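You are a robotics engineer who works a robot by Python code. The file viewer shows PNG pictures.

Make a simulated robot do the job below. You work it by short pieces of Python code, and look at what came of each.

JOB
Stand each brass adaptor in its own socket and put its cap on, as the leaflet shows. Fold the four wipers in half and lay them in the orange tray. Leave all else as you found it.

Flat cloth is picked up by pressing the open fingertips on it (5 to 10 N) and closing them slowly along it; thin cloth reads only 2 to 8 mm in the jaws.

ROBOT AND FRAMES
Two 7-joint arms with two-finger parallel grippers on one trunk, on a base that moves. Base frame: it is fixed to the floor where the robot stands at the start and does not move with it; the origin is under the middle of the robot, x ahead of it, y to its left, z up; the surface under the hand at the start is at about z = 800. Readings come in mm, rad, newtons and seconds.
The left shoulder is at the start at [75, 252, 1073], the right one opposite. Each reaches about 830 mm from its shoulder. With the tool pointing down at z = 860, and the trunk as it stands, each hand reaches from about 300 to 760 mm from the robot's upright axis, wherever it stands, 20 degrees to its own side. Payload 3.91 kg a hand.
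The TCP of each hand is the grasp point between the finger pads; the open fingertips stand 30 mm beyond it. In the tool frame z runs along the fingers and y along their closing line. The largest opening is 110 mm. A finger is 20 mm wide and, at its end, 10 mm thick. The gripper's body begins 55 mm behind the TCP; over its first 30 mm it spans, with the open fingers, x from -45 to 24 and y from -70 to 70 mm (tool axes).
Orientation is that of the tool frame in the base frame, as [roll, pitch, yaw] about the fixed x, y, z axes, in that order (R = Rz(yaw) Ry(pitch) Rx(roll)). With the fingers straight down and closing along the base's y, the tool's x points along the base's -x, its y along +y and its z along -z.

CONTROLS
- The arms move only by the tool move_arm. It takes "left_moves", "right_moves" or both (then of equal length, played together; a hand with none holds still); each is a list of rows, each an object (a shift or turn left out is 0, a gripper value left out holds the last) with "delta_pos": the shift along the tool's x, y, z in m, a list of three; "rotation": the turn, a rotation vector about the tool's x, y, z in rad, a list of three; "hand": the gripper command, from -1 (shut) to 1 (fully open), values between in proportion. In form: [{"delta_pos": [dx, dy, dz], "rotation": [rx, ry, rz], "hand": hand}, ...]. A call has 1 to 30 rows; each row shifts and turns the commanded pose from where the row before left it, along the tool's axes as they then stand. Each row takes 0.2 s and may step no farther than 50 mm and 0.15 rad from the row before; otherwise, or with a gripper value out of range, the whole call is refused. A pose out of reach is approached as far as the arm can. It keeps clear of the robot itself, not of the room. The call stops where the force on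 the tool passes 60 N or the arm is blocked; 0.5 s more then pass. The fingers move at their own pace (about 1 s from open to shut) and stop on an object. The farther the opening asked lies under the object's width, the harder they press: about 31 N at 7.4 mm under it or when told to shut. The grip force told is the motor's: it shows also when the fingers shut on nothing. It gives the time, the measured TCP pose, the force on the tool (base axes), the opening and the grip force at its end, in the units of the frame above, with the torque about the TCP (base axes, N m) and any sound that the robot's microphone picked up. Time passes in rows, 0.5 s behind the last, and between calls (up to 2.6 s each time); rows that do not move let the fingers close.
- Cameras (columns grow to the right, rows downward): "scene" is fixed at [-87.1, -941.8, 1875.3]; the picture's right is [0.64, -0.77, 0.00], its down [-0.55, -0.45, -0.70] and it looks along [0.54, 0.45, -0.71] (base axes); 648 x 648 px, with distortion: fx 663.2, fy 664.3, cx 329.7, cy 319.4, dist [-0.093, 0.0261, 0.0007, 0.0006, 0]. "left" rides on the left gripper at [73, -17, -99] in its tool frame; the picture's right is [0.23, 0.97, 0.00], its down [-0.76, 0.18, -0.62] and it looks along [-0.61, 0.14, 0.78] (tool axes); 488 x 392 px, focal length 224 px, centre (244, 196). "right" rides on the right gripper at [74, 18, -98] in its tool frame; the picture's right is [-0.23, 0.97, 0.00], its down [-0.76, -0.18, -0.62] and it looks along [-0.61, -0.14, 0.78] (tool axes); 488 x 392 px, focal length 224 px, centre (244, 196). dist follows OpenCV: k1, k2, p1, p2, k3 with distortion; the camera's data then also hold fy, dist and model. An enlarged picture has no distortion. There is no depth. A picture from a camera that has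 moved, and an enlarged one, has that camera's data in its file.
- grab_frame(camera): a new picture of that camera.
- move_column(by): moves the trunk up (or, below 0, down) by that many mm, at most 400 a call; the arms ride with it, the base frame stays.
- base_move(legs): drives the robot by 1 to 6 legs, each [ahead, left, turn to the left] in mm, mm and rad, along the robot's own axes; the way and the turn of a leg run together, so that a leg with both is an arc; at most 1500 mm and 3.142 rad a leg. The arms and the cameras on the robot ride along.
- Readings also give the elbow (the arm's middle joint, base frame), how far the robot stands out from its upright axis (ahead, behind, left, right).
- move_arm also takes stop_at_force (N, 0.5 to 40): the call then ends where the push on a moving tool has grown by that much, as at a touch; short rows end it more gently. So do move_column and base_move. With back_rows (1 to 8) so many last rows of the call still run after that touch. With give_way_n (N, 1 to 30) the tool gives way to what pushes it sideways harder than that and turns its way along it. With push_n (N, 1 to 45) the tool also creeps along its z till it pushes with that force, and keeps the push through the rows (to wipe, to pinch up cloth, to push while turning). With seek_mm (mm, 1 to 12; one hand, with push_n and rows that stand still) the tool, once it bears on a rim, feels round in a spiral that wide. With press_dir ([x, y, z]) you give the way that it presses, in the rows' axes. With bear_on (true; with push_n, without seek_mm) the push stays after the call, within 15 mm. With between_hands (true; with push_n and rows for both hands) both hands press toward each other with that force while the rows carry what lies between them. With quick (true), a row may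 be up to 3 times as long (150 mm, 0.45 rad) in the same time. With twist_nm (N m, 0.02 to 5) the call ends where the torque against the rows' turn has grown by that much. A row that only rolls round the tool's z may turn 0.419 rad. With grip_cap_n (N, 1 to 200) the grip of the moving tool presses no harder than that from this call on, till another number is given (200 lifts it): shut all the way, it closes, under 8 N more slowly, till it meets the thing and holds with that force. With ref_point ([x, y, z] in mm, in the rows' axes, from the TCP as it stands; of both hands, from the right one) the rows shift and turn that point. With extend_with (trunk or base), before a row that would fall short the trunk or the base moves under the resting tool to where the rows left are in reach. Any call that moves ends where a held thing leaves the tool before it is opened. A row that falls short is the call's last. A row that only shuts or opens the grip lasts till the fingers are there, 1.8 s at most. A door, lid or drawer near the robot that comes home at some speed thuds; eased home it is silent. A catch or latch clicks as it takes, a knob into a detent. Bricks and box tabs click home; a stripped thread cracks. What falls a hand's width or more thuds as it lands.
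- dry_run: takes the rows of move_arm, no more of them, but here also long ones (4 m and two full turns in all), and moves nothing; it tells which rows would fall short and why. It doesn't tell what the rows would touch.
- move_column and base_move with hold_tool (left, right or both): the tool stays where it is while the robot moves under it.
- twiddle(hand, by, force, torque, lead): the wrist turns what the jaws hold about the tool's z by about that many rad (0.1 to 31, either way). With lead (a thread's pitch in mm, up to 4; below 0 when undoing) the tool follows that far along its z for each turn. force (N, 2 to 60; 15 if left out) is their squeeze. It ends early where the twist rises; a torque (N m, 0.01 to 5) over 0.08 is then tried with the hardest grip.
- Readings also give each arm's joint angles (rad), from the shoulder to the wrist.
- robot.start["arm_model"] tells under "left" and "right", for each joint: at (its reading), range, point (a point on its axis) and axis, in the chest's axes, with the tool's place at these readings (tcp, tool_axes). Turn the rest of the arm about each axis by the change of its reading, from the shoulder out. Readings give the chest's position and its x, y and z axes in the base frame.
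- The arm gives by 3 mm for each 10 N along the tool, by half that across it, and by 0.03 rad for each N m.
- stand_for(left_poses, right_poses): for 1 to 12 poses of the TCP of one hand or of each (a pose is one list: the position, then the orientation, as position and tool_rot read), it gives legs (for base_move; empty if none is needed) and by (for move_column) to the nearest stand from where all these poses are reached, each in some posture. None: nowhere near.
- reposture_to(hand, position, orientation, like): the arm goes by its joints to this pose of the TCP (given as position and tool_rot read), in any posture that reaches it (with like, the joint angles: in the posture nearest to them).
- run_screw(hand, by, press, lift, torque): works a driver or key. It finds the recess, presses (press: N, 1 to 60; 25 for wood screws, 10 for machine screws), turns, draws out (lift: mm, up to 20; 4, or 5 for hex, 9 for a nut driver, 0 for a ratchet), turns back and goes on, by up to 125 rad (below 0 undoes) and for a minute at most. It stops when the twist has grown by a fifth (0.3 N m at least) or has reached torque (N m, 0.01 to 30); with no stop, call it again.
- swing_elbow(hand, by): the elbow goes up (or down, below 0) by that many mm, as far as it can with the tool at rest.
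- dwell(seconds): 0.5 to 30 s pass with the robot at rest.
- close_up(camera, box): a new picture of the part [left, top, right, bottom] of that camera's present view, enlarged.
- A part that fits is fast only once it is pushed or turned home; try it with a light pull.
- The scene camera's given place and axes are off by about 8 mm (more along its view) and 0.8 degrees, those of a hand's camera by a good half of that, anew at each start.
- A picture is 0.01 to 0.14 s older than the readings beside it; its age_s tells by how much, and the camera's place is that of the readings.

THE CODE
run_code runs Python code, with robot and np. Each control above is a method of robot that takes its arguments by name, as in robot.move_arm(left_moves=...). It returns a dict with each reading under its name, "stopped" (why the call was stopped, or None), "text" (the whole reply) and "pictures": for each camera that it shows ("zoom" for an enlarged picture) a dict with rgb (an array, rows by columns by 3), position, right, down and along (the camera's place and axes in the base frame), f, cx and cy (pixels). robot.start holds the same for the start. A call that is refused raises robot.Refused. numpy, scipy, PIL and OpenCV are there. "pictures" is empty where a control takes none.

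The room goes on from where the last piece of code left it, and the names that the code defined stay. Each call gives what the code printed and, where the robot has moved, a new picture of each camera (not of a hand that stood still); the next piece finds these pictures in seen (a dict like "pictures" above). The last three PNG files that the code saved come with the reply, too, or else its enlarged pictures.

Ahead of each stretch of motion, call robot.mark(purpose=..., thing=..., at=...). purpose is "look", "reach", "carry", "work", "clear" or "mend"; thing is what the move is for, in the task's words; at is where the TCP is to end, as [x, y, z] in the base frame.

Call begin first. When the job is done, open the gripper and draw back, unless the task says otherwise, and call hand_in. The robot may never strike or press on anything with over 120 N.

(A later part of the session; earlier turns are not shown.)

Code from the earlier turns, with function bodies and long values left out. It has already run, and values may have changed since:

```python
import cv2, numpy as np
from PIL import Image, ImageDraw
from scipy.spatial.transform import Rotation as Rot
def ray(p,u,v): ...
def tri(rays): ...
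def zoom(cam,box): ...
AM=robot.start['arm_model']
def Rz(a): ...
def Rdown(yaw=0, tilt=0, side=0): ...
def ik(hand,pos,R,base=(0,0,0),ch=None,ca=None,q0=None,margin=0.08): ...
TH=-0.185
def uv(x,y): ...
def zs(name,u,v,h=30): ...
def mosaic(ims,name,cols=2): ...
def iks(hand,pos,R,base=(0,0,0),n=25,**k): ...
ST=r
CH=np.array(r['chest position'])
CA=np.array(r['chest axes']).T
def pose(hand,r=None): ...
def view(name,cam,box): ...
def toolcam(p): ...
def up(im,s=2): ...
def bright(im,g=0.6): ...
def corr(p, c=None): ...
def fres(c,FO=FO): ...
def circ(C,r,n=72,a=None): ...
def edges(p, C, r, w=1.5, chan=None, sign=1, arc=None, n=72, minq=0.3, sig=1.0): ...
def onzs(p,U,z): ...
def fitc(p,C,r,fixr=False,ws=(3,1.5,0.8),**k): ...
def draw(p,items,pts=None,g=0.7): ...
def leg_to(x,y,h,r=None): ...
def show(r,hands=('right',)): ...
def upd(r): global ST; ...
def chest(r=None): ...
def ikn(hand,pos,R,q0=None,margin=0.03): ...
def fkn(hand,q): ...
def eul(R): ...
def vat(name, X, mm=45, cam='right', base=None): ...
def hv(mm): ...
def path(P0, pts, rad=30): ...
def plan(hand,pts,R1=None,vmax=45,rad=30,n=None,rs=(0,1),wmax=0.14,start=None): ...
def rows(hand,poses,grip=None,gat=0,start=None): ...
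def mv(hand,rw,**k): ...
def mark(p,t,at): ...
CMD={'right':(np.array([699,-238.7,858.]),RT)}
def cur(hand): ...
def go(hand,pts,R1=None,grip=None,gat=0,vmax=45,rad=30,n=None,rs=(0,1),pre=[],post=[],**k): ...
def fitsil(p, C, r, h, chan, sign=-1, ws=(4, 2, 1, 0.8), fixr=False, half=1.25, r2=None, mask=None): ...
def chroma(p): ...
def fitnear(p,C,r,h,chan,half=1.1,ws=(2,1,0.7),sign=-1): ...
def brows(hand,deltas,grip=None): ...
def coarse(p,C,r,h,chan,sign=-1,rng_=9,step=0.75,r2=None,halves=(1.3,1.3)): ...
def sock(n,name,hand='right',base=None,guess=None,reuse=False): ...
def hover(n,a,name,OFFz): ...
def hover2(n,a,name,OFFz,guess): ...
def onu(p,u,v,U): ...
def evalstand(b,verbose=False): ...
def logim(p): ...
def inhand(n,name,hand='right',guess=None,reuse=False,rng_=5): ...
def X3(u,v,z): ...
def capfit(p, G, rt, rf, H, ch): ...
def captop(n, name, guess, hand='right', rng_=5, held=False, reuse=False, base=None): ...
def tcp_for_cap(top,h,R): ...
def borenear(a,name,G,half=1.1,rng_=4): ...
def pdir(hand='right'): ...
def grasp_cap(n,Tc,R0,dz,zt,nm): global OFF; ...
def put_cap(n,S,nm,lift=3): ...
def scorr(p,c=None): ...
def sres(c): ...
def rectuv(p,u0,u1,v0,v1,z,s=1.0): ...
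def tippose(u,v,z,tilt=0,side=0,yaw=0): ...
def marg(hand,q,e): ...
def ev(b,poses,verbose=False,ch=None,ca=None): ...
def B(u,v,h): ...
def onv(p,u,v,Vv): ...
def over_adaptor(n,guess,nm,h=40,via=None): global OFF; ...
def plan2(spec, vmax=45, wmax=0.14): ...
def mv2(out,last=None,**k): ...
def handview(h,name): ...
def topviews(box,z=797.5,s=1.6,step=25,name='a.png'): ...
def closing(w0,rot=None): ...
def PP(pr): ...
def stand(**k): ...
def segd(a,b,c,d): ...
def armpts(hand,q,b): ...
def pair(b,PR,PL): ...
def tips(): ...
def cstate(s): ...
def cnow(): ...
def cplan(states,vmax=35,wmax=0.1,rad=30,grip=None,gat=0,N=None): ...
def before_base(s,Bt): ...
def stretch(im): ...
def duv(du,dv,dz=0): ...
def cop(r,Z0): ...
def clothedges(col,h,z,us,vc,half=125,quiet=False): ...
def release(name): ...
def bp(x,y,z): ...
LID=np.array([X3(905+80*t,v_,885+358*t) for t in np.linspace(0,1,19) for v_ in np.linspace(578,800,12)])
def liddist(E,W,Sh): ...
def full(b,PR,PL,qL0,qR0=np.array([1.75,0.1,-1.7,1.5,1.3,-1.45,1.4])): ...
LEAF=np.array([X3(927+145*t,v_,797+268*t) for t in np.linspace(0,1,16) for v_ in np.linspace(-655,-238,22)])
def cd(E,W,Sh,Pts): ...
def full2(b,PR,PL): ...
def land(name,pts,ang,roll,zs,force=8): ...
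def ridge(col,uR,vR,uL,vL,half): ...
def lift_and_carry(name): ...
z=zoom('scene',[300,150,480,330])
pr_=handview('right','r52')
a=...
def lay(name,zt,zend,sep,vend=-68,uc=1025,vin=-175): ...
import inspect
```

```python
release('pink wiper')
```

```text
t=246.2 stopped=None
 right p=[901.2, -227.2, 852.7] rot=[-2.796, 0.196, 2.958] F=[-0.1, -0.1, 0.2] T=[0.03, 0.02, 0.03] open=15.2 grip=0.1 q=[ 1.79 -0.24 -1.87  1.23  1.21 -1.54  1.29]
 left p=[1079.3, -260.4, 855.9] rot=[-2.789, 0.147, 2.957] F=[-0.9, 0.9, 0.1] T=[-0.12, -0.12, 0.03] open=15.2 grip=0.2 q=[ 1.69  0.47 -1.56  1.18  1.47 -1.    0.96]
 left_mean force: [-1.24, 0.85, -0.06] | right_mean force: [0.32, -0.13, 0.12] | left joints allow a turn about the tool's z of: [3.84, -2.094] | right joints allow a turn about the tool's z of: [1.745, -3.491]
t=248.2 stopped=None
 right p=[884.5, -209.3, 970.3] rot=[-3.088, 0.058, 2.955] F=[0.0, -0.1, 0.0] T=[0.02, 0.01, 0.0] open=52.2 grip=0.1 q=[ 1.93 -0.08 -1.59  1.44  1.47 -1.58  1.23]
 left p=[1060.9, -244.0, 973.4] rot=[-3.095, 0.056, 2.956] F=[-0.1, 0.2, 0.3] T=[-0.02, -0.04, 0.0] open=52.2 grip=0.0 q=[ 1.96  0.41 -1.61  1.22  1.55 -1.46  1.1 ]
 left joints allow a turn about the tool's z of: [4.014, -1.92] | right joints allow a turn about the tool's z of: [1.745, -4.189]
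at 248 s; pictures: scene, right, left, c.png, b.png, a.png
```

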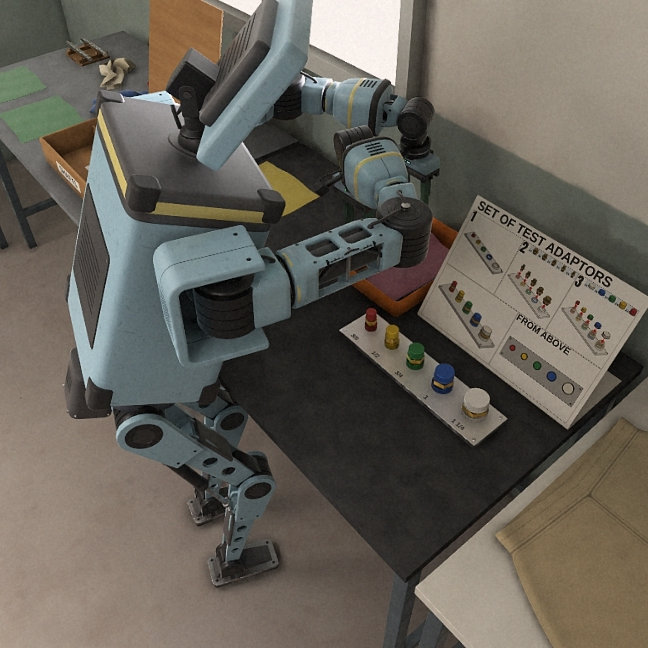

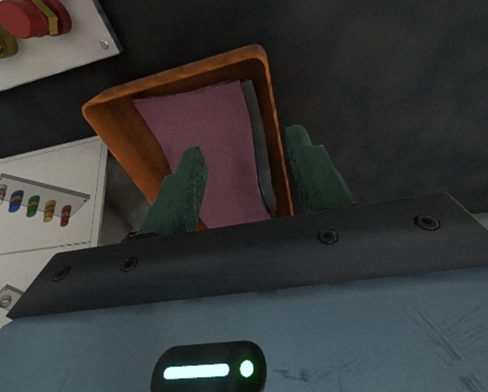

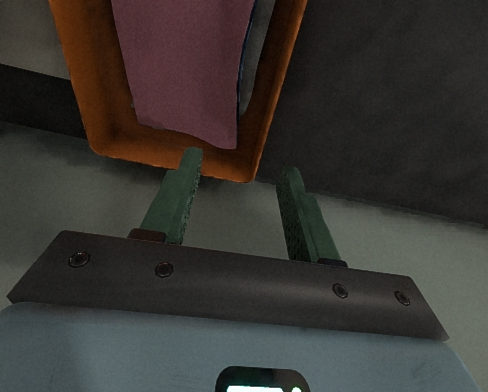

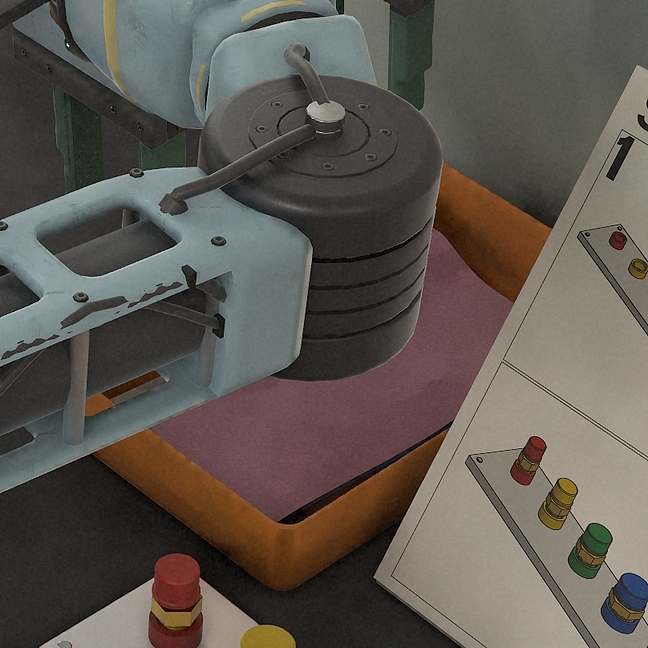

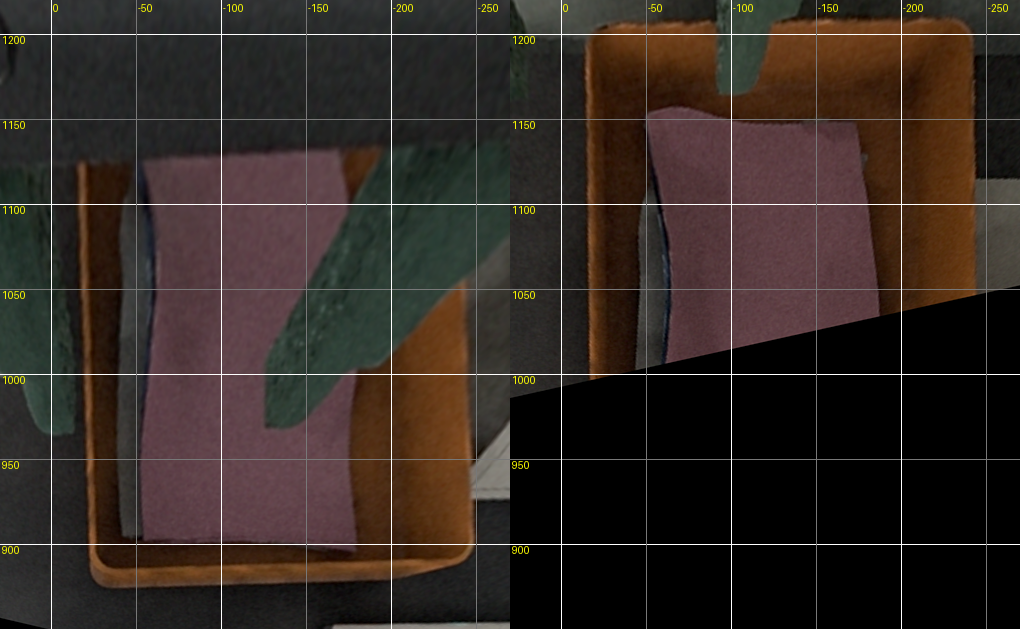

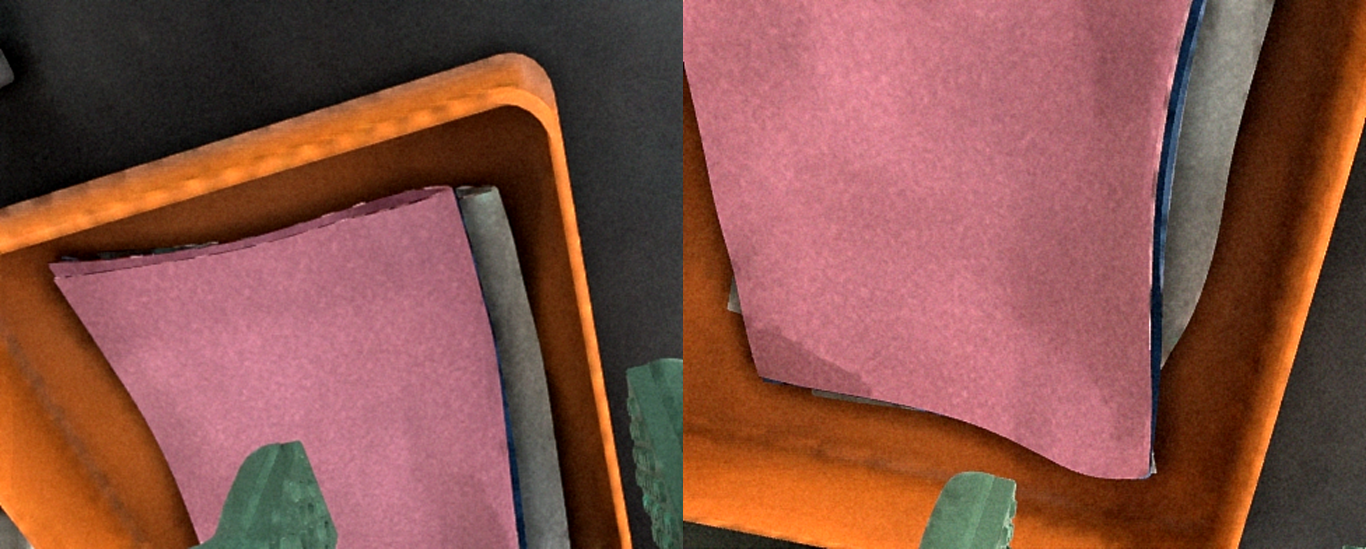

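```python
NEAR,FAR='left','right'
def cstate(s):
    # s=(uc,vc,z,ang,tiltNear,tiltFar,side,sep,dzFar)
    uc,vc,z,ang,tn,tf,sd,sep,dz=s; d=np.array([np.cos(ang),np.sin(ang)])*sep/2
    return {NEAR:tippose(uc-d[0],vc-d[1],z,tn,sd,ang),FAR:tippose(uc+d[0],vc+d[1],z+dz,tf,sd,ang)}
def cnow():
    t=tips(); d=t[FAR]-t[NEAR]; ang=np.arctan2(d[1],d[0]); tl=[];sd=[]
    for h in(NEAR,FAR):
        z=Rz(-(TH+ang))@pose(h)[1][:,2]; sd.append(np.arcsin(z[1])); tl.append(np.arctan2(z[0],-z[2]))
    c=(t['left']+t['right'])/2
    return np.array([c[0],c[1],t[NEAR][2],ang,tl[0],tl[1],np.mean(sd),np.hypot(d[0],d[1]),d[2]])
BP=B(460,240,0.35); BT2=B(462,-25,0.2)
for z in (800,880,965):
    c=cstate([928,397,z,0,0,0,0,180,0]); print(z,full2(BP,c['right'],c['left']))
for s in ([1022,-148,978,0,0.2,0.15,-0.4,178,0],[1023,-195,925,0,0.2,0.15,-0.45,178,0],[1023,-68,828,0,0.2,0.15,-0.35,178,0]):
    c=cstate(s); print(s,full2(BT2,c['right'],c['left']))
b0=tuple(ST['robot x, y, heading'])
def rob(b,x,y): return uv(*(Rz(b[2])[:2,:2]@np.array([x,y])+b[:2]))
for h,(x,y) in {'right':(505,-105),'left':(425,105)}.items(): print(h,rob(b0,x,y),rob(BP,x,y))
print(leg_to(*BP))
z=zoom('scene',[100,0,400,300]); Image.fromarray(bright(z['rgb'],0.8)).save('c.png')
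```

```text
800 (0.2, 0.44, 'mutual', 168, 'lid', 172, 'leaf', 394)
880 (0.23, 0.47, 'mutual', 170, 'lid', 182, 'leaf', 388)
965 (0.25, 0.4, 'mutual', 171, 'lid', 194, 'leaf', 395)
[1022, -148, 978, 0, 0.2, 0.15, -0.4, 178, 0] (0.27, 0.28, 'mutual', 143, 'lid', 385, 'leaf', 164)
[1023, -195, 925, 0, 0.2, 0.15, -0.45, 178, 0] (0.28, 0.17, 'mutual', 144, 'lid', 420, 'leaf', 113)
[1023, -68, 828, 0, 0.2, 0.15, -0.35, 178, 0] (0.16, 0.36, 'mutual', 148, 'lid', 333, 'leaf', 151)
right [ 909.813 -257.258] [970.387 314.529]
left [892.307 -33.218] [823.229 484.366]
[13.402241270940895, 258.08986848413673, 0.6359999999999999]
at 248 s; pictures: c.png
```

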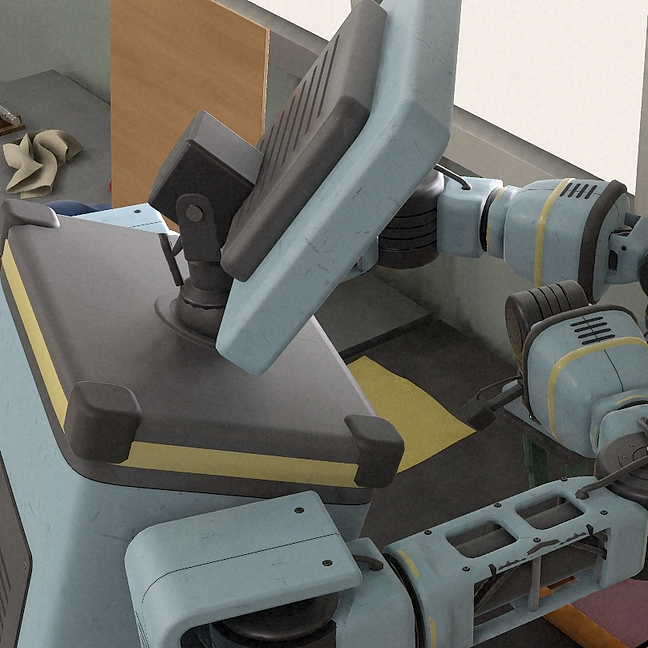

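```python
CMD['left']=CMD['right']=None
def robp(b,x,y,z): return np.r_[Rz(b[2])[:2,:2]@np.array([x,y])+b[:2],z]
Rn=Rdown(b0[2]-0.15)
spec={'right':dict(pts=[robp(b0,440,-60,972),robp(b0,505,-105,972)],R=Rn,rad=60),
      'left':dict(pts=[robp(b0,560,175,974),robp(b0,430,110,974)],R=Rn,rad=70)}
out,last=plan2(spec,vmax=35)
# hand-to-hand spacing on the way
P={}
for h in('right','left'):
    p,R=pose(h); L=[]
    for r_ in out[h+'_moves']:
        p=p+R@np.array(r_['delta_pos'])*1000; R=R@Rot.from_rotvec(r_['rotation']).as_matrix(); L.append((p,R))
    P[h]=L
for a,b in zip(P['right'],P['left']): print((a[1].T@(b[0]-a[0])).round(), uv(*a[0][:2]).round(), uv(*b[0][:2]).round())
d=robot.dry_run(**out); print(d['text'])
```

```text
[-175.   20.    6.] [905. -54.] [1080.  -38.]
[-162.   65.    2.] [897. -78.] [1063.  -25.]
[-135.  113.   -1.] [ 887. -109.] [1036.  -15.]
[-103.  151.   -3.] [ 878. -141.] [1008.  -13.]
[-65. 179.  -4.] [ 872. -173.] [980. -15.]
[-14. 199.  -4.] [ 876. -205.] [952. -20.]
[ 46. 206.  -4.] [ 891. -234.] [924. -25.]
[ 89. 203.  -3.] [ 904. -250.] [906. -28.]
[106. 201.  -2.] [ 910. -257.] [899. -30.]
every row is in reach
at 248 s; pictures: scene
```

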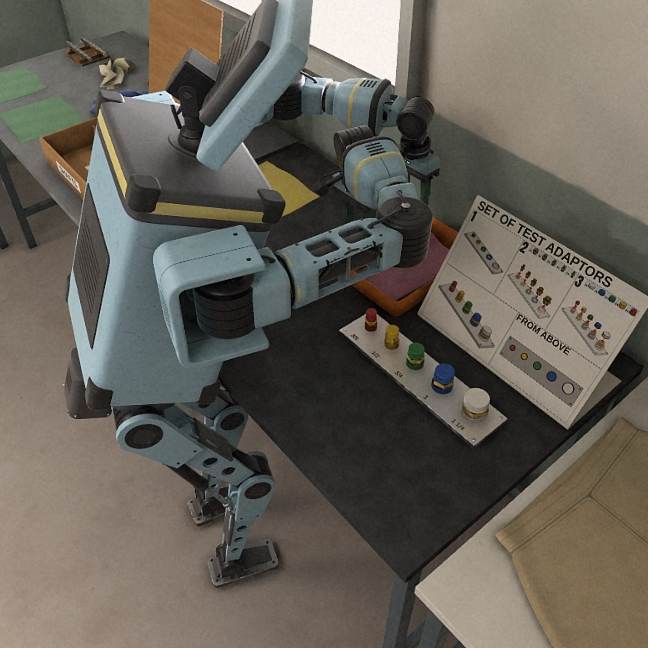

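```python
mark('reach','yellow wiper',last['right'][0])
r=mv2(out,last)
if r['stopped'] is None:
    mark('reach','yellow wiper',robp(BP,505,-105,972))
    r=upd(robot.base_move(legs=[leg_to(*BP)])); show(r,('right','left')); print(uv(*r['robot x, y, heading'][:2]),r['robot x, y, heading'][2]-TH); print(tips())
    topviews((760,1120,220,620),z=798,s=1.4,step=50,name='b.png')
```

```text
t=250.5 stopped=None
 right p=[847.0, -420.5, 971.5] rot=[-3.138, -0.002, 2.52] F=[-0.1, -0.1, -0.2] T=[0.03, -0.01, -0.02] open=52.2 grip=0.0 q=[ 1.9   0.47 -1.53  1.66  1.52 -1.59  1.33]
 left p=[877.8, -194.4, 974.3] rot=[-3.135, 0.0, 2.522] F=[0.8, -0.3, 0.4] T=[0.06, 0.09, 0.0] open=52.2 grip=0.1 q=[ 1.99  0.58 -1.65  1.98  1.57 -1.5   1.25]
 left joints allow a turn about the tool's z of: [4.189, -1.745] | right joints allow a turn about the tool's z of: [1.571, -4.189]
t=257.2 stopped=stopped in leg 1: the robot was blocked (the scanner: something stands in the base's way); the commanded pose is now the measured one
 right p=[1009.3, 35.4, 971.8] rot=[-3.138, -0.004, 3.049] F=[0.1, 0.1, 0.0] T=[0.0, 0.03, 0.0] open=52.2 grip=0.0 q=[ 1.9   0.47 -1.53  1.66  1.52 -1.59  1.33]
 left p=[922.2, 246.2, 974.2] rot=[-3.138, 0.0, 3.053] F=[0.2, -0.3, 0.3] T=[0.03, 0.03, 0.0] open=52.2 grip=0.1 q=[ 1.99  0.58 -1.65  1.98  1.57 -1.5   1.25]
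 stops so far: 1 | stopped in leg 1: the robot was blocked (the scanner: something stands in the base's way); the commanded pose is now the measured one
[471.24  200.606] 0.239
{'right': array([985.456, 220.335, 941.8  ]), 'left': array([861.187, 411.527, 944.2  ])}
at 257 s; pictures: scene, right, left, b.png
```

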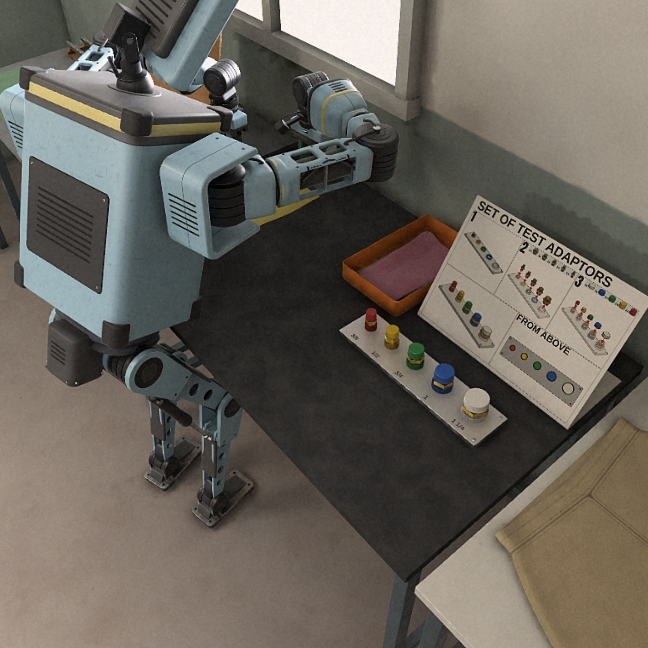

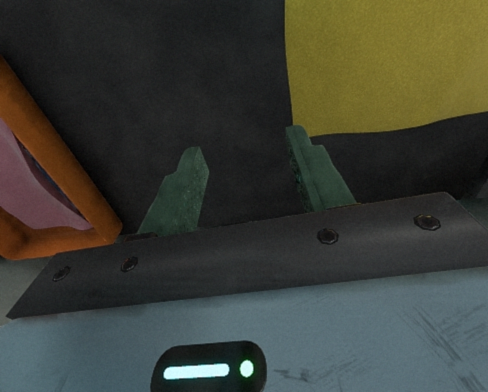

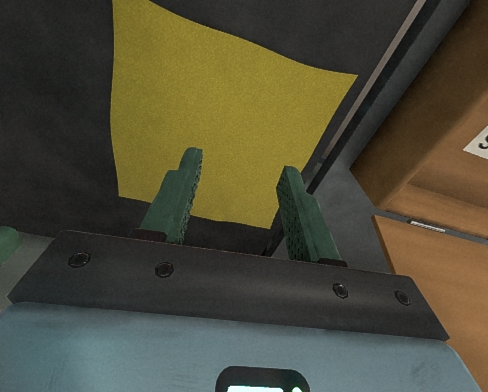

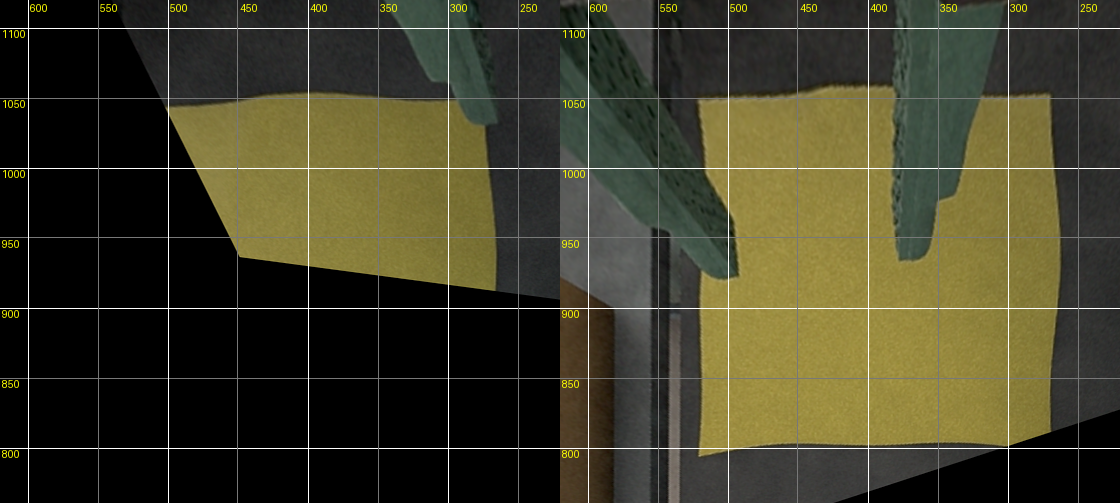

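```python
b1=tuple(ST['robot x, y, heading']); print(ST['text'][-700:])
for z in (800,880,965):
    c=cstate([927,396,z,0,0,0,0,180,0]); print(z,full2(b1,c['right'],c['left']))
E=clothedges((.5,.5,-1),'left',801,[815,838,870,900],396,125)
CMD['left']=CMD['right']=None
H=cstate([927,396,885,0,0,0,0,180,-3])
spec={'right':dict(pts=[X3(1025,290,960),H['right'][0]],R=H['right'][1],rad=50),'left':dict(pts=[H['left'][0]],R=H['left'][1])}
out,last=plan2(spec,vmax=30)
def spacing(out):
    P={}
    for h in('right','left'):
        p,R=pose(h); L=[]
        for r_ in out[h+'_moves']:
            p=p+R@np.array(r_['delta_pos'])*1000; R=R@Rot.from_rotvec(r_['rotation']).as_matrix(); L.append((p,R))
        P[h]=L
    for a,b in zip(P['right'],P['left']): print((a[1].T@(b[0]-a[0])).round(), uv(*a[0][:2]).round(),a[0][2].round(), uv(*b[0][:2]).round(),b[0][2].round())
spacing(out)
o2={k:v+[{'delta_pos':[0,0,0.043]}]*2 for k,v in out.items()}
print(robot.dry_run(**o2)['text'])
```

```text
right_position: [1009.3, 35.4, 971.8]
right_tool_rot: [-3.138, -0.004, 3.049]
right_ft_force: [0.1, 0.1, 0.0]
right_torque: [0.0, 0.03, 0.0]
right_opening: 52.2
right_grasp_force: 0.0
right_joint angles: [1.897, 0.473, -1.534, 1.658, 1.517, -1.587, 1.333]
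right_elbow: [882.0, -245.0, 1159.9]
trunk travel left (down, up): [-438.0, 76.0]
robot x, y, heading: [500.1, 110.5, 0.054]
stands out: [550.0, 280.0, 470.0, 440.0]
chest position: [533.4, 112.5, 1186.1]
chest axes: [[0.9231, 0.0529, -0.3809], [-0.0572, 0.9984, 0.0], [0.3802, 0.0218, 0.9246]]
stops so far: 1
stopped in leg 1: the robot was blocked (the scanner: something stands in the base's way); the commanded pose is now the measured one
800 (0.05, 0.5, 'mutual', 153, 'lid', 168, 'leaf', 433)
880 (0.11, 0.47, 'mutual', 160, 'lid', 179, 'leaf', 418)
965 (0.13, 0.41, 'mutual', 162, 'lid', 192, 'leaf', 422)
left
[[815.  518.2 270.8 394.5 247.5]
 [838.  517.2 271.2 394.2 246. ]
 [870.  517.8 269.2 393.5 248.5]
 [900.  518.8 265.8 392.2 253. ]]
[114. 193.  -1.] [990. 229.] 970.0 [860. 411.] 971.0
[130. 173.   2.] [1001.  247.] 967.0 [857. 409.] 965.0
[149. 145.   6.] [1012.  272.] 962.0 [854. 407.] 956.0
[163. 116.   7.] [1019.  297.] 955.0 [850. 405.] 948.0
[172.  86.   6.] [1022.  323.] 945.0 [847. 402.] 940.0
[176.  57.   3.] [1021.  348.] 934.0 [844. 400.] 931.0
[178.  27.  -0.] [1019.  373.] 922.0 [840. 398.] 923.0
[180.   8.  -2.] [1018.  389.] 915.0 [838. 397.] 917.0
[180.  -0.  -3.] [1017.  396.] 912.0 [837. 396.] 915.0
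every row is in reach
at 257 s; pictures: scene, 603_zoom.png
```

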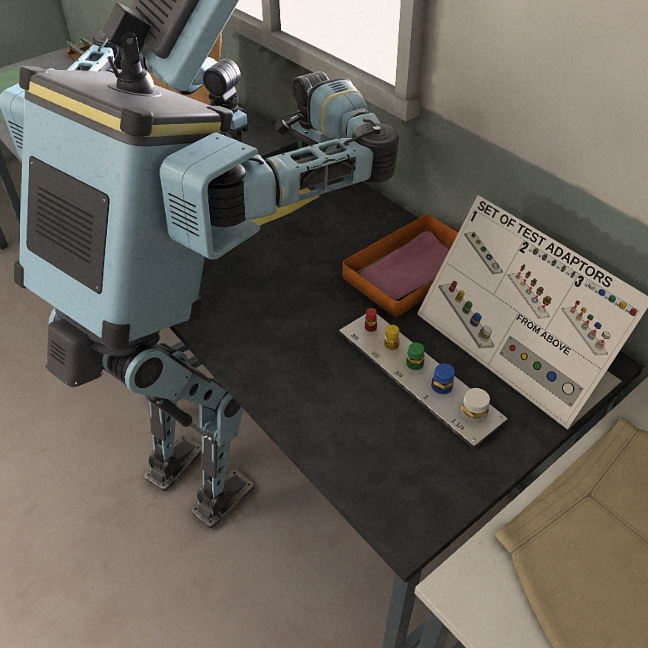

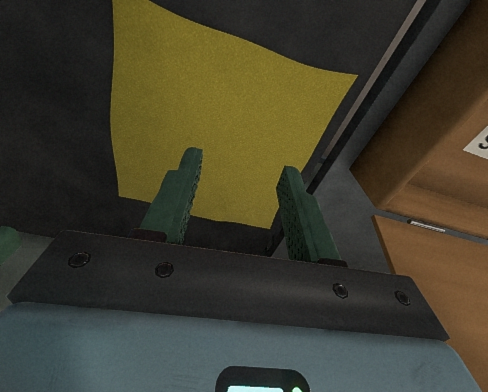

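```python
for z in (795,800,885):
    c=cstate([927,394,z,0,0,0,0,180,0])
    q,e,el=ik('right',*c['right'],base=b1,ch=CH,ca=CA,q0=np.array([1.85,0.45,-1.7,1.3,1.45,-1.3,1.1]),margin=0.02); print(z,q.round(2),round(e,1),el.round())
print(np.array(AM['right']['range']))
for ex in ([0,0,0.02],[-0.015,0.01,0.01],[-0.025,0.02,0.01]):
    o3={'right_moves':o2['right_moves']+[{'delta_pos':ex}],'left_moves':o2['left_moves']+[{}]}
    print(ex,robot.dry_run(**o3)['text'])
```

```text
795 [ 1.7  -0.23 -1.7   0.6   1.48 -1.33  1.1 ] 0.0 [ 866.  -16. 1092.]
800 [ 1.71 -0.22 -1.7   0.62  1.48 -1.33  1.11] 0.0 [ 868.  -19. 1095.]
885 [ 1.86 -0.15 -1.65  0.81  1.54 -1.45  1.2 ] 0.0 [ 885.  -43. 1142.]
[[-1.152  2.967]
 [-0.401  2.566]
 [-2.566  2.566]
 [ 0.035  2.513]
 [-2.862  2.862]
 [-2.007  2.007]
 [-3.002  3.002]]
[0, 0, 0.02] every row is in reach
[-0.015, 0.01, 0.01] right hand would fall short: row 12 (row 12: the arm would meet the robot's body; short by 13.0 mm and 0.0 rad; the last pose is in reach with the trunk moved by -50.0 mm; with extend_with the robot looks for a place from which the rows are in reach)
[-0.025, 0.02, 0.01] right hand would fall short: row 12 (row 12: the arm would meet the robot's body; short by 27.0 mm and 0.0 rad; the last pose is in reach with the trunk moved by -100.0 mm; with extend_with the robot looks for a place from which the rows are in reach)
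at 257 s; pictures: scene
```

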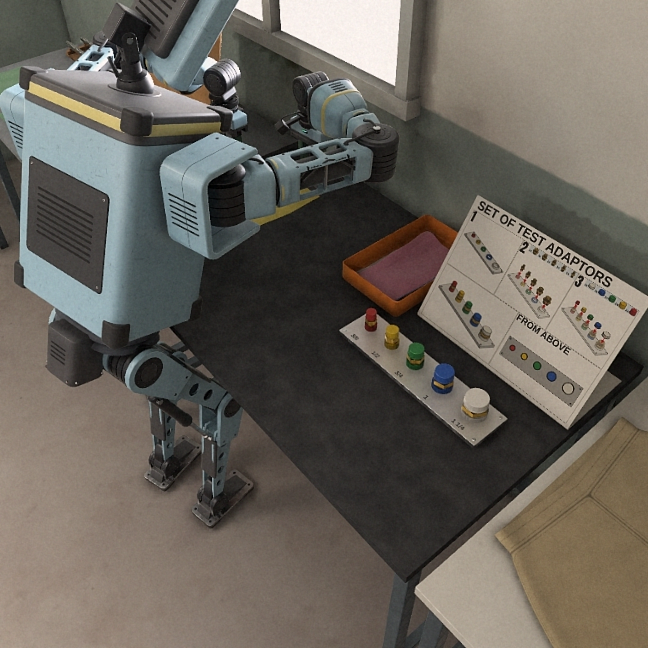

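```python
H=cstate([925,394,885,0,0,0,0,177,-3])
spec={'right':dict(pts=[X3(1020,290,960),H['right'][0]],R=H['right'][1],rad=50),'left':dict(pts=[H['left'][0]],R=H['left'][1])}
out,last=plan2(spec,vmax=30)
o2={k:v+[{'delta_pos':[0,0,0.045]}]*2 for k,v in out.items()}
d=robot.dry_run(**o2); print(d['text'])
if 'every row' in d['text']:
    mark('reach','yellow wiper',H['right'][0])
    r=mv2(out,last); print(tips())
    ER=clothedges((.5,.5,-1),'right',798,[975,995,1013,1035],394,125); EL=clothedges((.5,.5,-1),'left',801,[815,837,860,890],394,125)
    topviews((760,1120,220,580),z=799,s=1.5,step=50,name='b.png')
```

```text
every row is in reach
t=259.4 stopped=None
 right p=[1068.4, 200.6, 911.8] rot=[-3.136, 0.0, 2.958] F=[-0.3, -0.1, 0.0] T=[0.02, -0.03, -0.01] open=52.2 grip=0.0 q=[ 1.81 -0.14 -1.57  0.82  1.44 -1.49  1.21]
 left p=[894.5, 233.2, 914.7] rot=[-3.142, -0.002, 2.962] F=[-0.2, 0.0, 0.0] T=[0.0, -0.03, 0.0] open=52.2 grip=0.0 q=[ 1.88  0.55 -1.71  2.04  1.43 -1.44  1.26]
 left joints allow a turn about the tool's z of: [4.189, -1.745] | right joints allow a turn about the tool's z of: [1.745, -4.189] | stops so far: 1
{'right': array([1013.27 ,  393.538,  881.8  ]), 'left': array([836.28 , 393.773, 884.7  ])}
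right
[[ 975.   517.2  266.8  392.   250.5]
 [ 995.   517.8  269.2  393.5  248.5]
 [1013.   519.8  271.2  395.5  248.5]
 [1035.   522.8  272.8  397.8  250. ]]
left
[[815.  517.8 270.2 394.  247.5]
 [837.  517.2 270.2 393.8 247. ]
 [860.  517.2 269.2 393.2 248. ]
 [890.  518.2 266.2 392.2 252. ]]
at 259 s; pictures: scene, right, left, b.png
```

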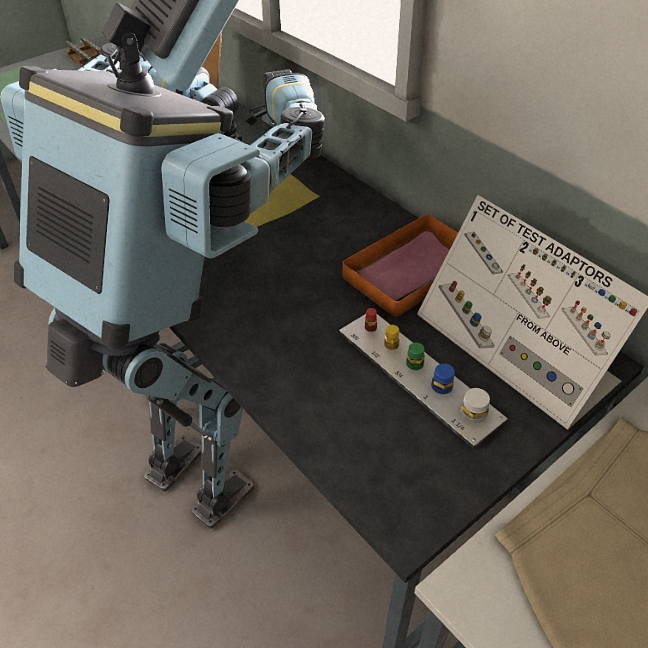

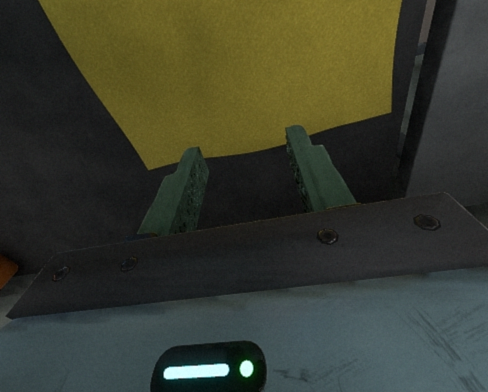

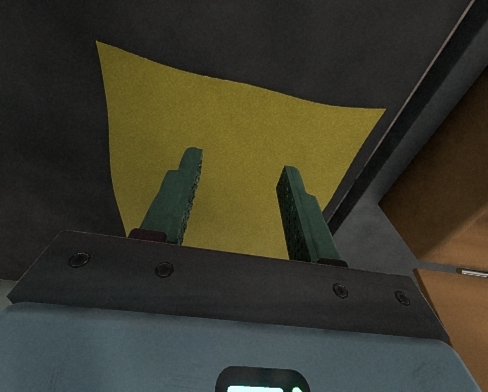

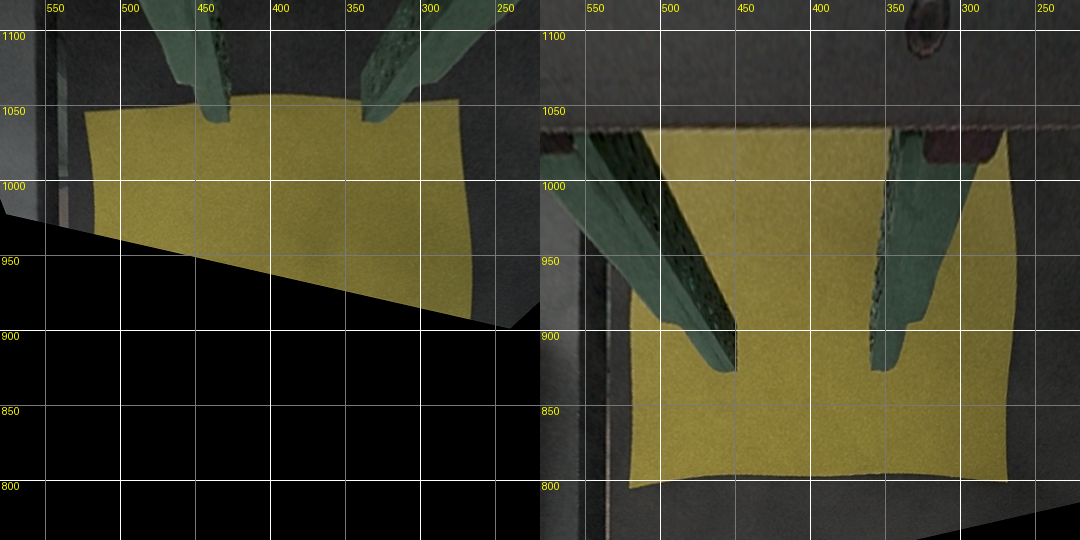

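```python
pts={'right':(1014.5,397),'left':(838,394.3)}; ang=0.017; roll={'right':0.006,'left':0.005}
CMD['left']=CMD['right']=None; spec={}
for h in pts:
    a=tippose(*pts[h],790,0,-roll[h],ang); spec[h]=dict(pts=[a[0]+[0,0,40],a[0]],R=a[1],rad=20)
out,last=plan2(spec,vmax=24); d=robot.dry_run(**out); print(d['text'])
if 'every row' in d['text']:
    Z0,lev=land('yellow wiper',pts,ang,roll,{'right':806.5,'left':806.5})
```

```text
every row is in reach
t=261.0 stopped=None
 right p=[1070.8, 204.4, 836.2] rot=[-3.138, 0.0, 2.967] F=[-0.1, 0.2, 0.0] T=[-0.01, 0.0, 0.0] open=52.2 grip=0.1 q=[ 1.68 -0.23 -1.59  0.61  1.38 -1.38  1.09]
 left p=[896.4, 233.3, 836.0] rot=[-3.14, -0.002, 2.962] F=[-0.2, 0.3, 0.3] T=[-0.03, -0.03, -0.01] open=52.2 grip=0.0 q=[ 1.75  0.52 -1.81  1.94  1.27 -1.32  1.24]
 left joints allow a turn about the tool's z of: [4.189, -2.094] | right joints allow a turn about the tool's z of: [1.92, -4.014] | stops so far: 1
t=262.1 stopped=None
 right p=[1070.3, 204.9, 831.6] rot=[-3.135, 0.004, 2.967] F=[-0.1, -1.3, 9.1] T=[-0.15, -0.01, 0.01] open=52.2 grip=0.1 q=[ 1.67 -0.25 -1.59  0.57  1.37 -1.37  1.07]
 left p=[897.2, 233.8, 833.7] rot=[-3.138, 0.002, 2.963] F=[0.9, 3.1, 10.0] T=[-0.04, 0.03, -0.02] open=52.1 grip=0.0 q=[ 1.75  0.52 -1.81  1.93  1.27 -1.32  1.24]
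 left_mean force: [0.37, 1.92, 5.95] | right_mean force: [-0.06, -0.6, 4.7] | left joints allow a turn about the tool's z of: [4.363, -2.094] | right joints allow a turn about the tool's z of: [1.92, -4.014] | stops so far: 1
right F [-0.297 -1.537 -9.089] CoP y mm -9.9
left F [-0.604  2.916 -9.709] CoP y mm -11.1
{'right': array([1014.468,  398.085,  801.601]), 'left': array([838.944, 394.74 , 803.7  ])}
at 262 s; pictures: scene, right, left
```

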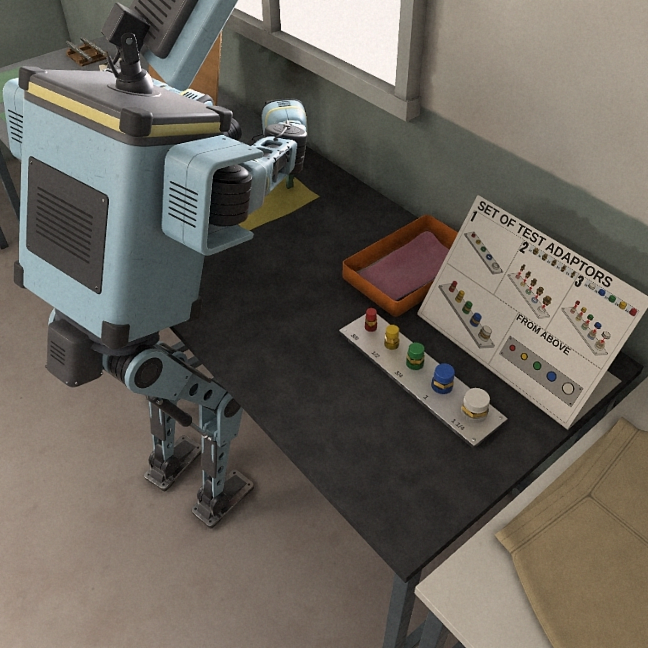

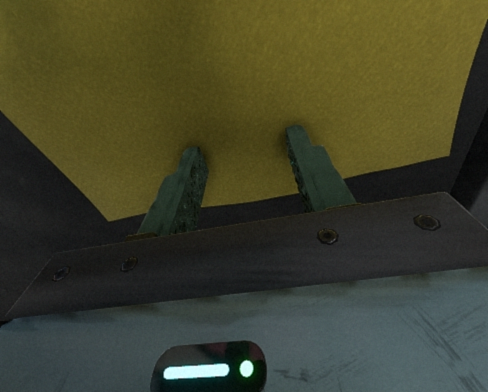

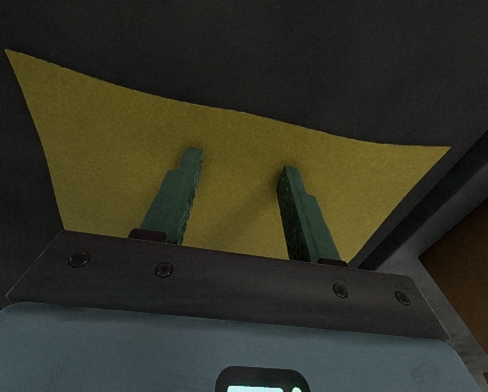

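```python
mark('work','yellow wiper',pose('right')[0])
rw=[{'hand':hv(o)} for o in (46,40,34,28)]
r=mv2({'right_moves':rw,'left_moves':rw},push_n=8); lev=cop(r,Z0); print(tips())
def ridge2(col,half):
    clothedges(col,'right',798,[1000,1014,1035],397,half); clothedges(col,'left',801,[815,838,860],394,half)
    a=view('tmpa','right',[120,60,370,260]); b=view('tmpb','left',[120,60,370,260]); mosaic([bright(a['rgb']),bright(b['rgb'])],'a.png')
ridge2((.5,.5,-1),116)
```

```text
t=264.2 stopped=stopped in row 4 (right hand): the held thing left the tool; the commanded pose is now the measured one
 right p=[1070.7, 204.8, 831.7] rot=[-3.136, 0.003, 2.972] F=[-1.3, -1.4, 2.1] T=[-0.03, 0.04, -0.02] open=26.4 grip=0.3 q=[ 1.68 -0.24 -1.59  0.58  1.37 -1.37  1.08]
 left p=[897.3, 233.6, 834.2] rot=[-3.137, 0.007, 2.969] F=[-0.3, 0.0, 0.7] T=[-0.03, -0.02, 0.0] open=27.0 grip=0.1 q=[ 1.75  0.52 -1.8   1.94  1.26 -1.32  1.25]
 left_mean force: [0.12, 0.46, 7.74] | right_mean force: [-1.11, -2.84, 7.82] | left joints allow a turn about the tool's z of: [4.363, -2.094] | right joints allow a turn about the tool's z of: [1.92, -4.014] | stops so far: 1 | stopped in row 4 (right hand): the held thing left the tool; the commanded pose is now the measured one
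right F [ 0.906 -1.791 -2.093] CoP y mm 13.0
left F [ 0.044 -0.315 -0.399] CoP y mm 19.5
{'right': array([1014.85 ,  398.091,  801.701]), 'left': array([839.23 , 394.534, 804.201])}
right
[[1000.   512.8  278.2  395.5  234.5]
 [1014.   513.8  280.2  397.   233.5]
 [1035.   516.8  282.8  399.8  234. ]]
left
[[815.  510.2 275.2 392.8 235. ]
 [838.  509.8 276.2 393.  233.5]
 [860.  510.2 275.8 393.  234.5]]
at 264 s; pictures: scene, right, left, a.png
```

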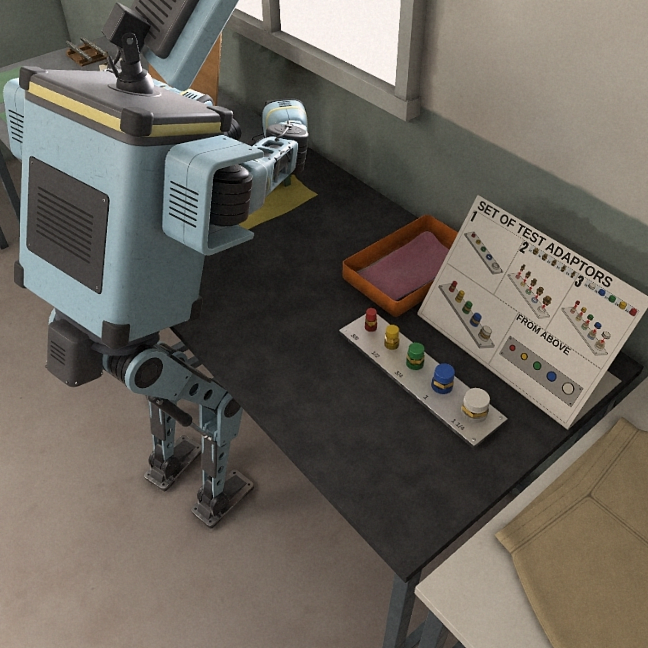

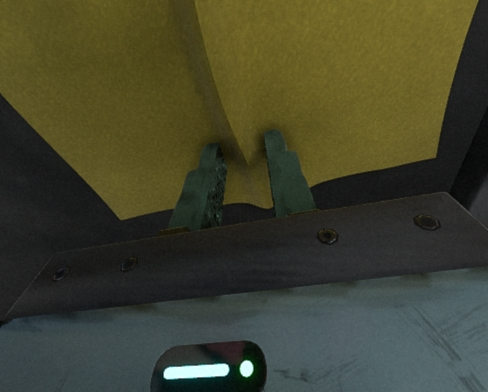

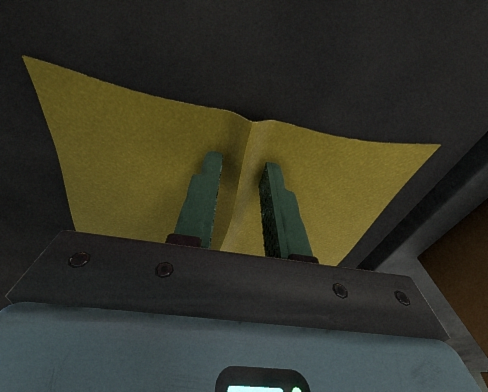

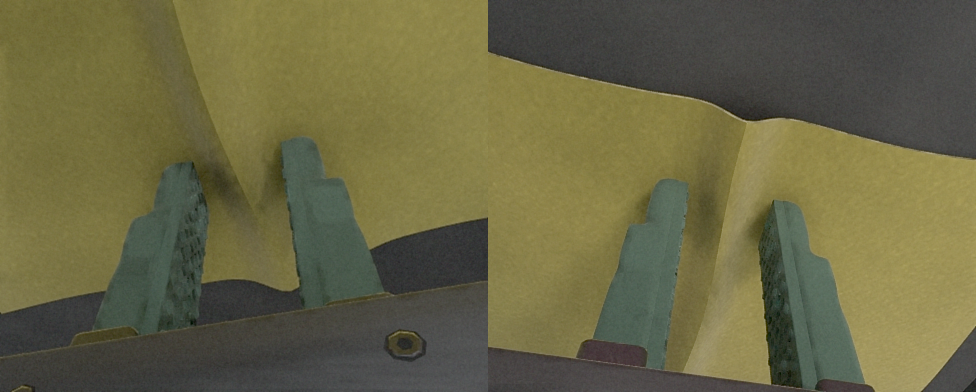

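```python
rw=[{},{}]+[{'hand':hv(o)} for o in (20,13,0)]
r=mv2({'right_moves':rw,'left_moves':rw},push_n=8); print(tips())
ridge2((.5,.5,-1),104)
```

```text
t=270.6 stopped=None
 right p=[1070.5, 204.9, 831.5] rot=[-3.135, 0.01, 2.972] F=[-0.3, -0.7, 7.9] T=[-0.03, 0.05, 0.03] open=2.3 grip=31.3 q=[ 1.67 -0.24 -1.59  0.58  1.36 -1.37  1.08]
 left p=[897.0, 232.6, 833.9] rot=[-3.135, 0.012, 2.967] F=[-0.1, -1.3, 8.2] T=[0.0, 0.08, 0.01] open=3.8 grip=4.0 q=[ 1.74  0.52 -1.8   1.94  1.25 -1.32  1.25]
 left_mean force: [0.03, -0.89, 8.02] | right_mean force: [-0.41, -0.82, 7.79] | left joints allow a turn about the tool's z of: [4.363, -2.094] | right joints allow a turn about the tool's z of: [1.92, -4.014] | stops so far: 1
{'right': array([1014.846,  398.125,  801.502]), 'left': array([839.27 , 393.437, 803.903])}
right
[[1000.   504.2  287.2  395.8  217. ]
 [1014.   505.8  289.8  397.8  216. ]
 [1035.   509.2  292.2  400.8  217. ]]
left
[[815.  497.2 282.8 390.  214.5]
 [838.  497.2 283.8 390.5 213.5]
 [860.  498.8 283.8 391.2 215. ]]
at 271 s; pictures: scene, right, left, a.png
```

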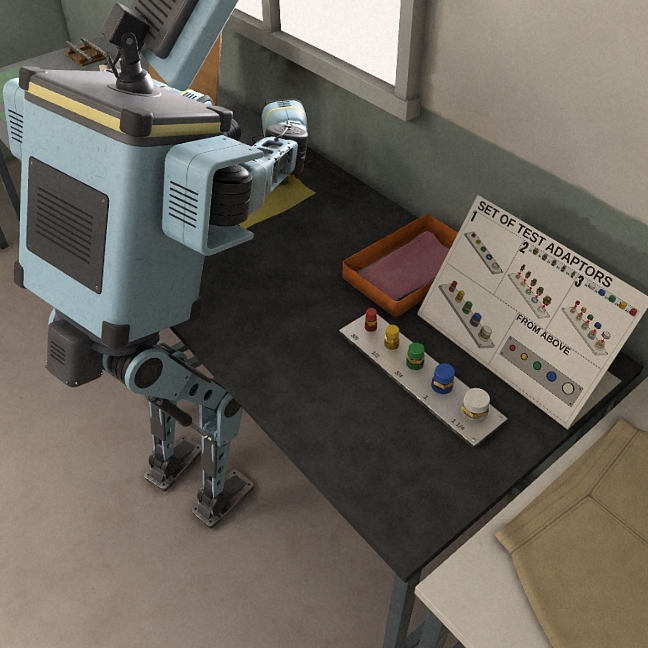

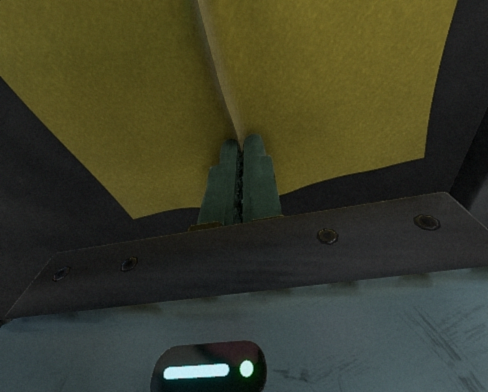

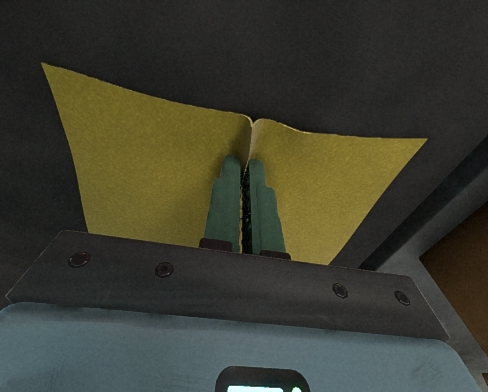

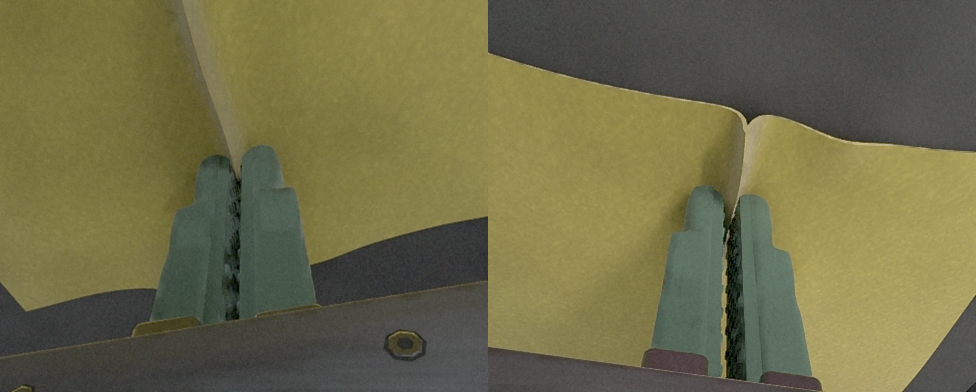

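```python
g=robot.grab_frame(camera='left'); print({k:g.get(k) for k in ('left_opening','left_grasp_force','right_opening','right_grasp_force')})
s=cnow(); print(s); sep=s[7]-2.5; dzF=-2.5
SA=np.array([992,-120,982,0,0.2,0.15,-0.38,sep,dzF]); sp=before_base(SA,BT2); print(sp)
a=s.copy(); a[2]=968; a[7]=s[7]-1.5; a[6]=0; a[8]=dzF
out=cplan([a,sp],vmax=28,rad=45,grip=0); d=robot.dry_run(**out); print(len(out['right_moves']),d['text'])
b1=tuple(ST['robot x, y, heading'])
for f in (0,0.33,0.66,1):
    c=cstate(a+(sp-a)*f); print(full2(b1,c['right'],c['left']))
print(leg_to(*BT2))
```

```text
{'left_opening': None, 'left_grasp_force': None, 'right_opening': None, 'right_grasp_force': None}
[927.058 395.781 803.903   0.027   0.012   0.01   -0.007 175.638  -2.401]
[1004.541  126.343  982.       0.039    0.2      0.15    -0.38   173.138   -2.5  ]
18 every row is in reach
(0.14, 0.41, 'mutual', 156, 'lid', 193, 'leaf', 422)
(0.22, 0.5, 'mutual', 160, 'lid', 188, 'leaf', 361)
(0.27, 0.46, 'mutual', 159, 'lid', 180, 'leaf', 315)
(0.28, 0.37, 'mutual', 152, 'lid', 184, 'leaf', 283)
[-58.1461511428432, -218.19484750791608, -0.038999999999999986]
at 271 s; pictures: scene
```

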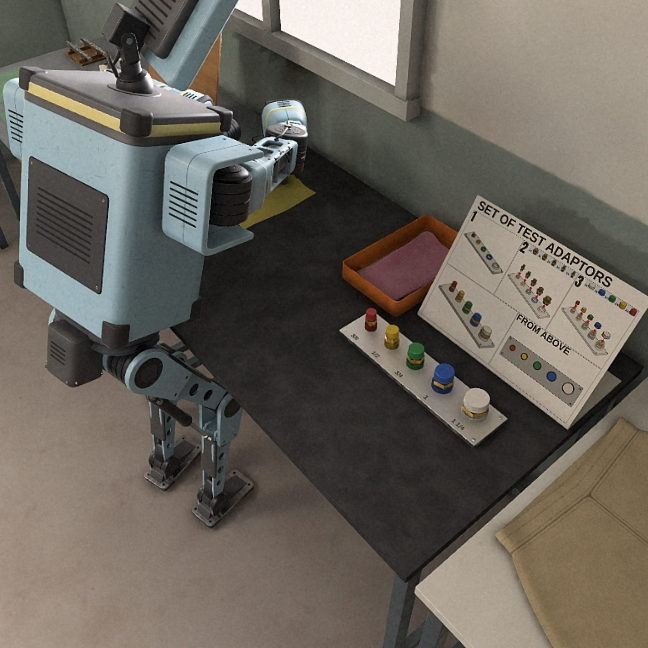

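```python
o={k:[{'hand':-1.0}]+v for k,v in out.items()}
mark('work','yellow wiper',cstate(sp)['right'][0])
r=mv2(o); print(cnow())
z=zoom('scene',[250,100,450,300]); Image.fromarray(bright(z['rgb'],0.8)).save('c.png')
```

```text
t=274.9 stopped=None
 right p=[1095.4, -62.3, 1002.6] rot=[-2.761, 0.145, 2.995] F=[0.1, -0.1, -0.1] T=[0.04, 0.03, 0.0] open=2.3 grip=31.3 q=[ 2.    0.42 -1.64  1.36  1.33 -1.82  1.14]
 left p=[921.6, -35.9, 1006.0] rot=[-2.765, 0.199, 2.999] F=[-0.8, 0.4, -0.7] T=[-0.05, -0.12, 0.03] open=2.3 grip=30.9 q=[ 1.91 -0.03 -1.52  1.61  1.38 -1.23  1.42]
 left joints allow a turn about the tool's z of: [4.363, -1.92] | right joints allow a turn about the tool's z of: [1.92, -4.014] | stops so far: 1
[1005.537  126.363  978.653    0.033    0.202    0.147   -0.377  174.26    -3.614]
at 275 s; pictures: scene, right, left, c.png
```

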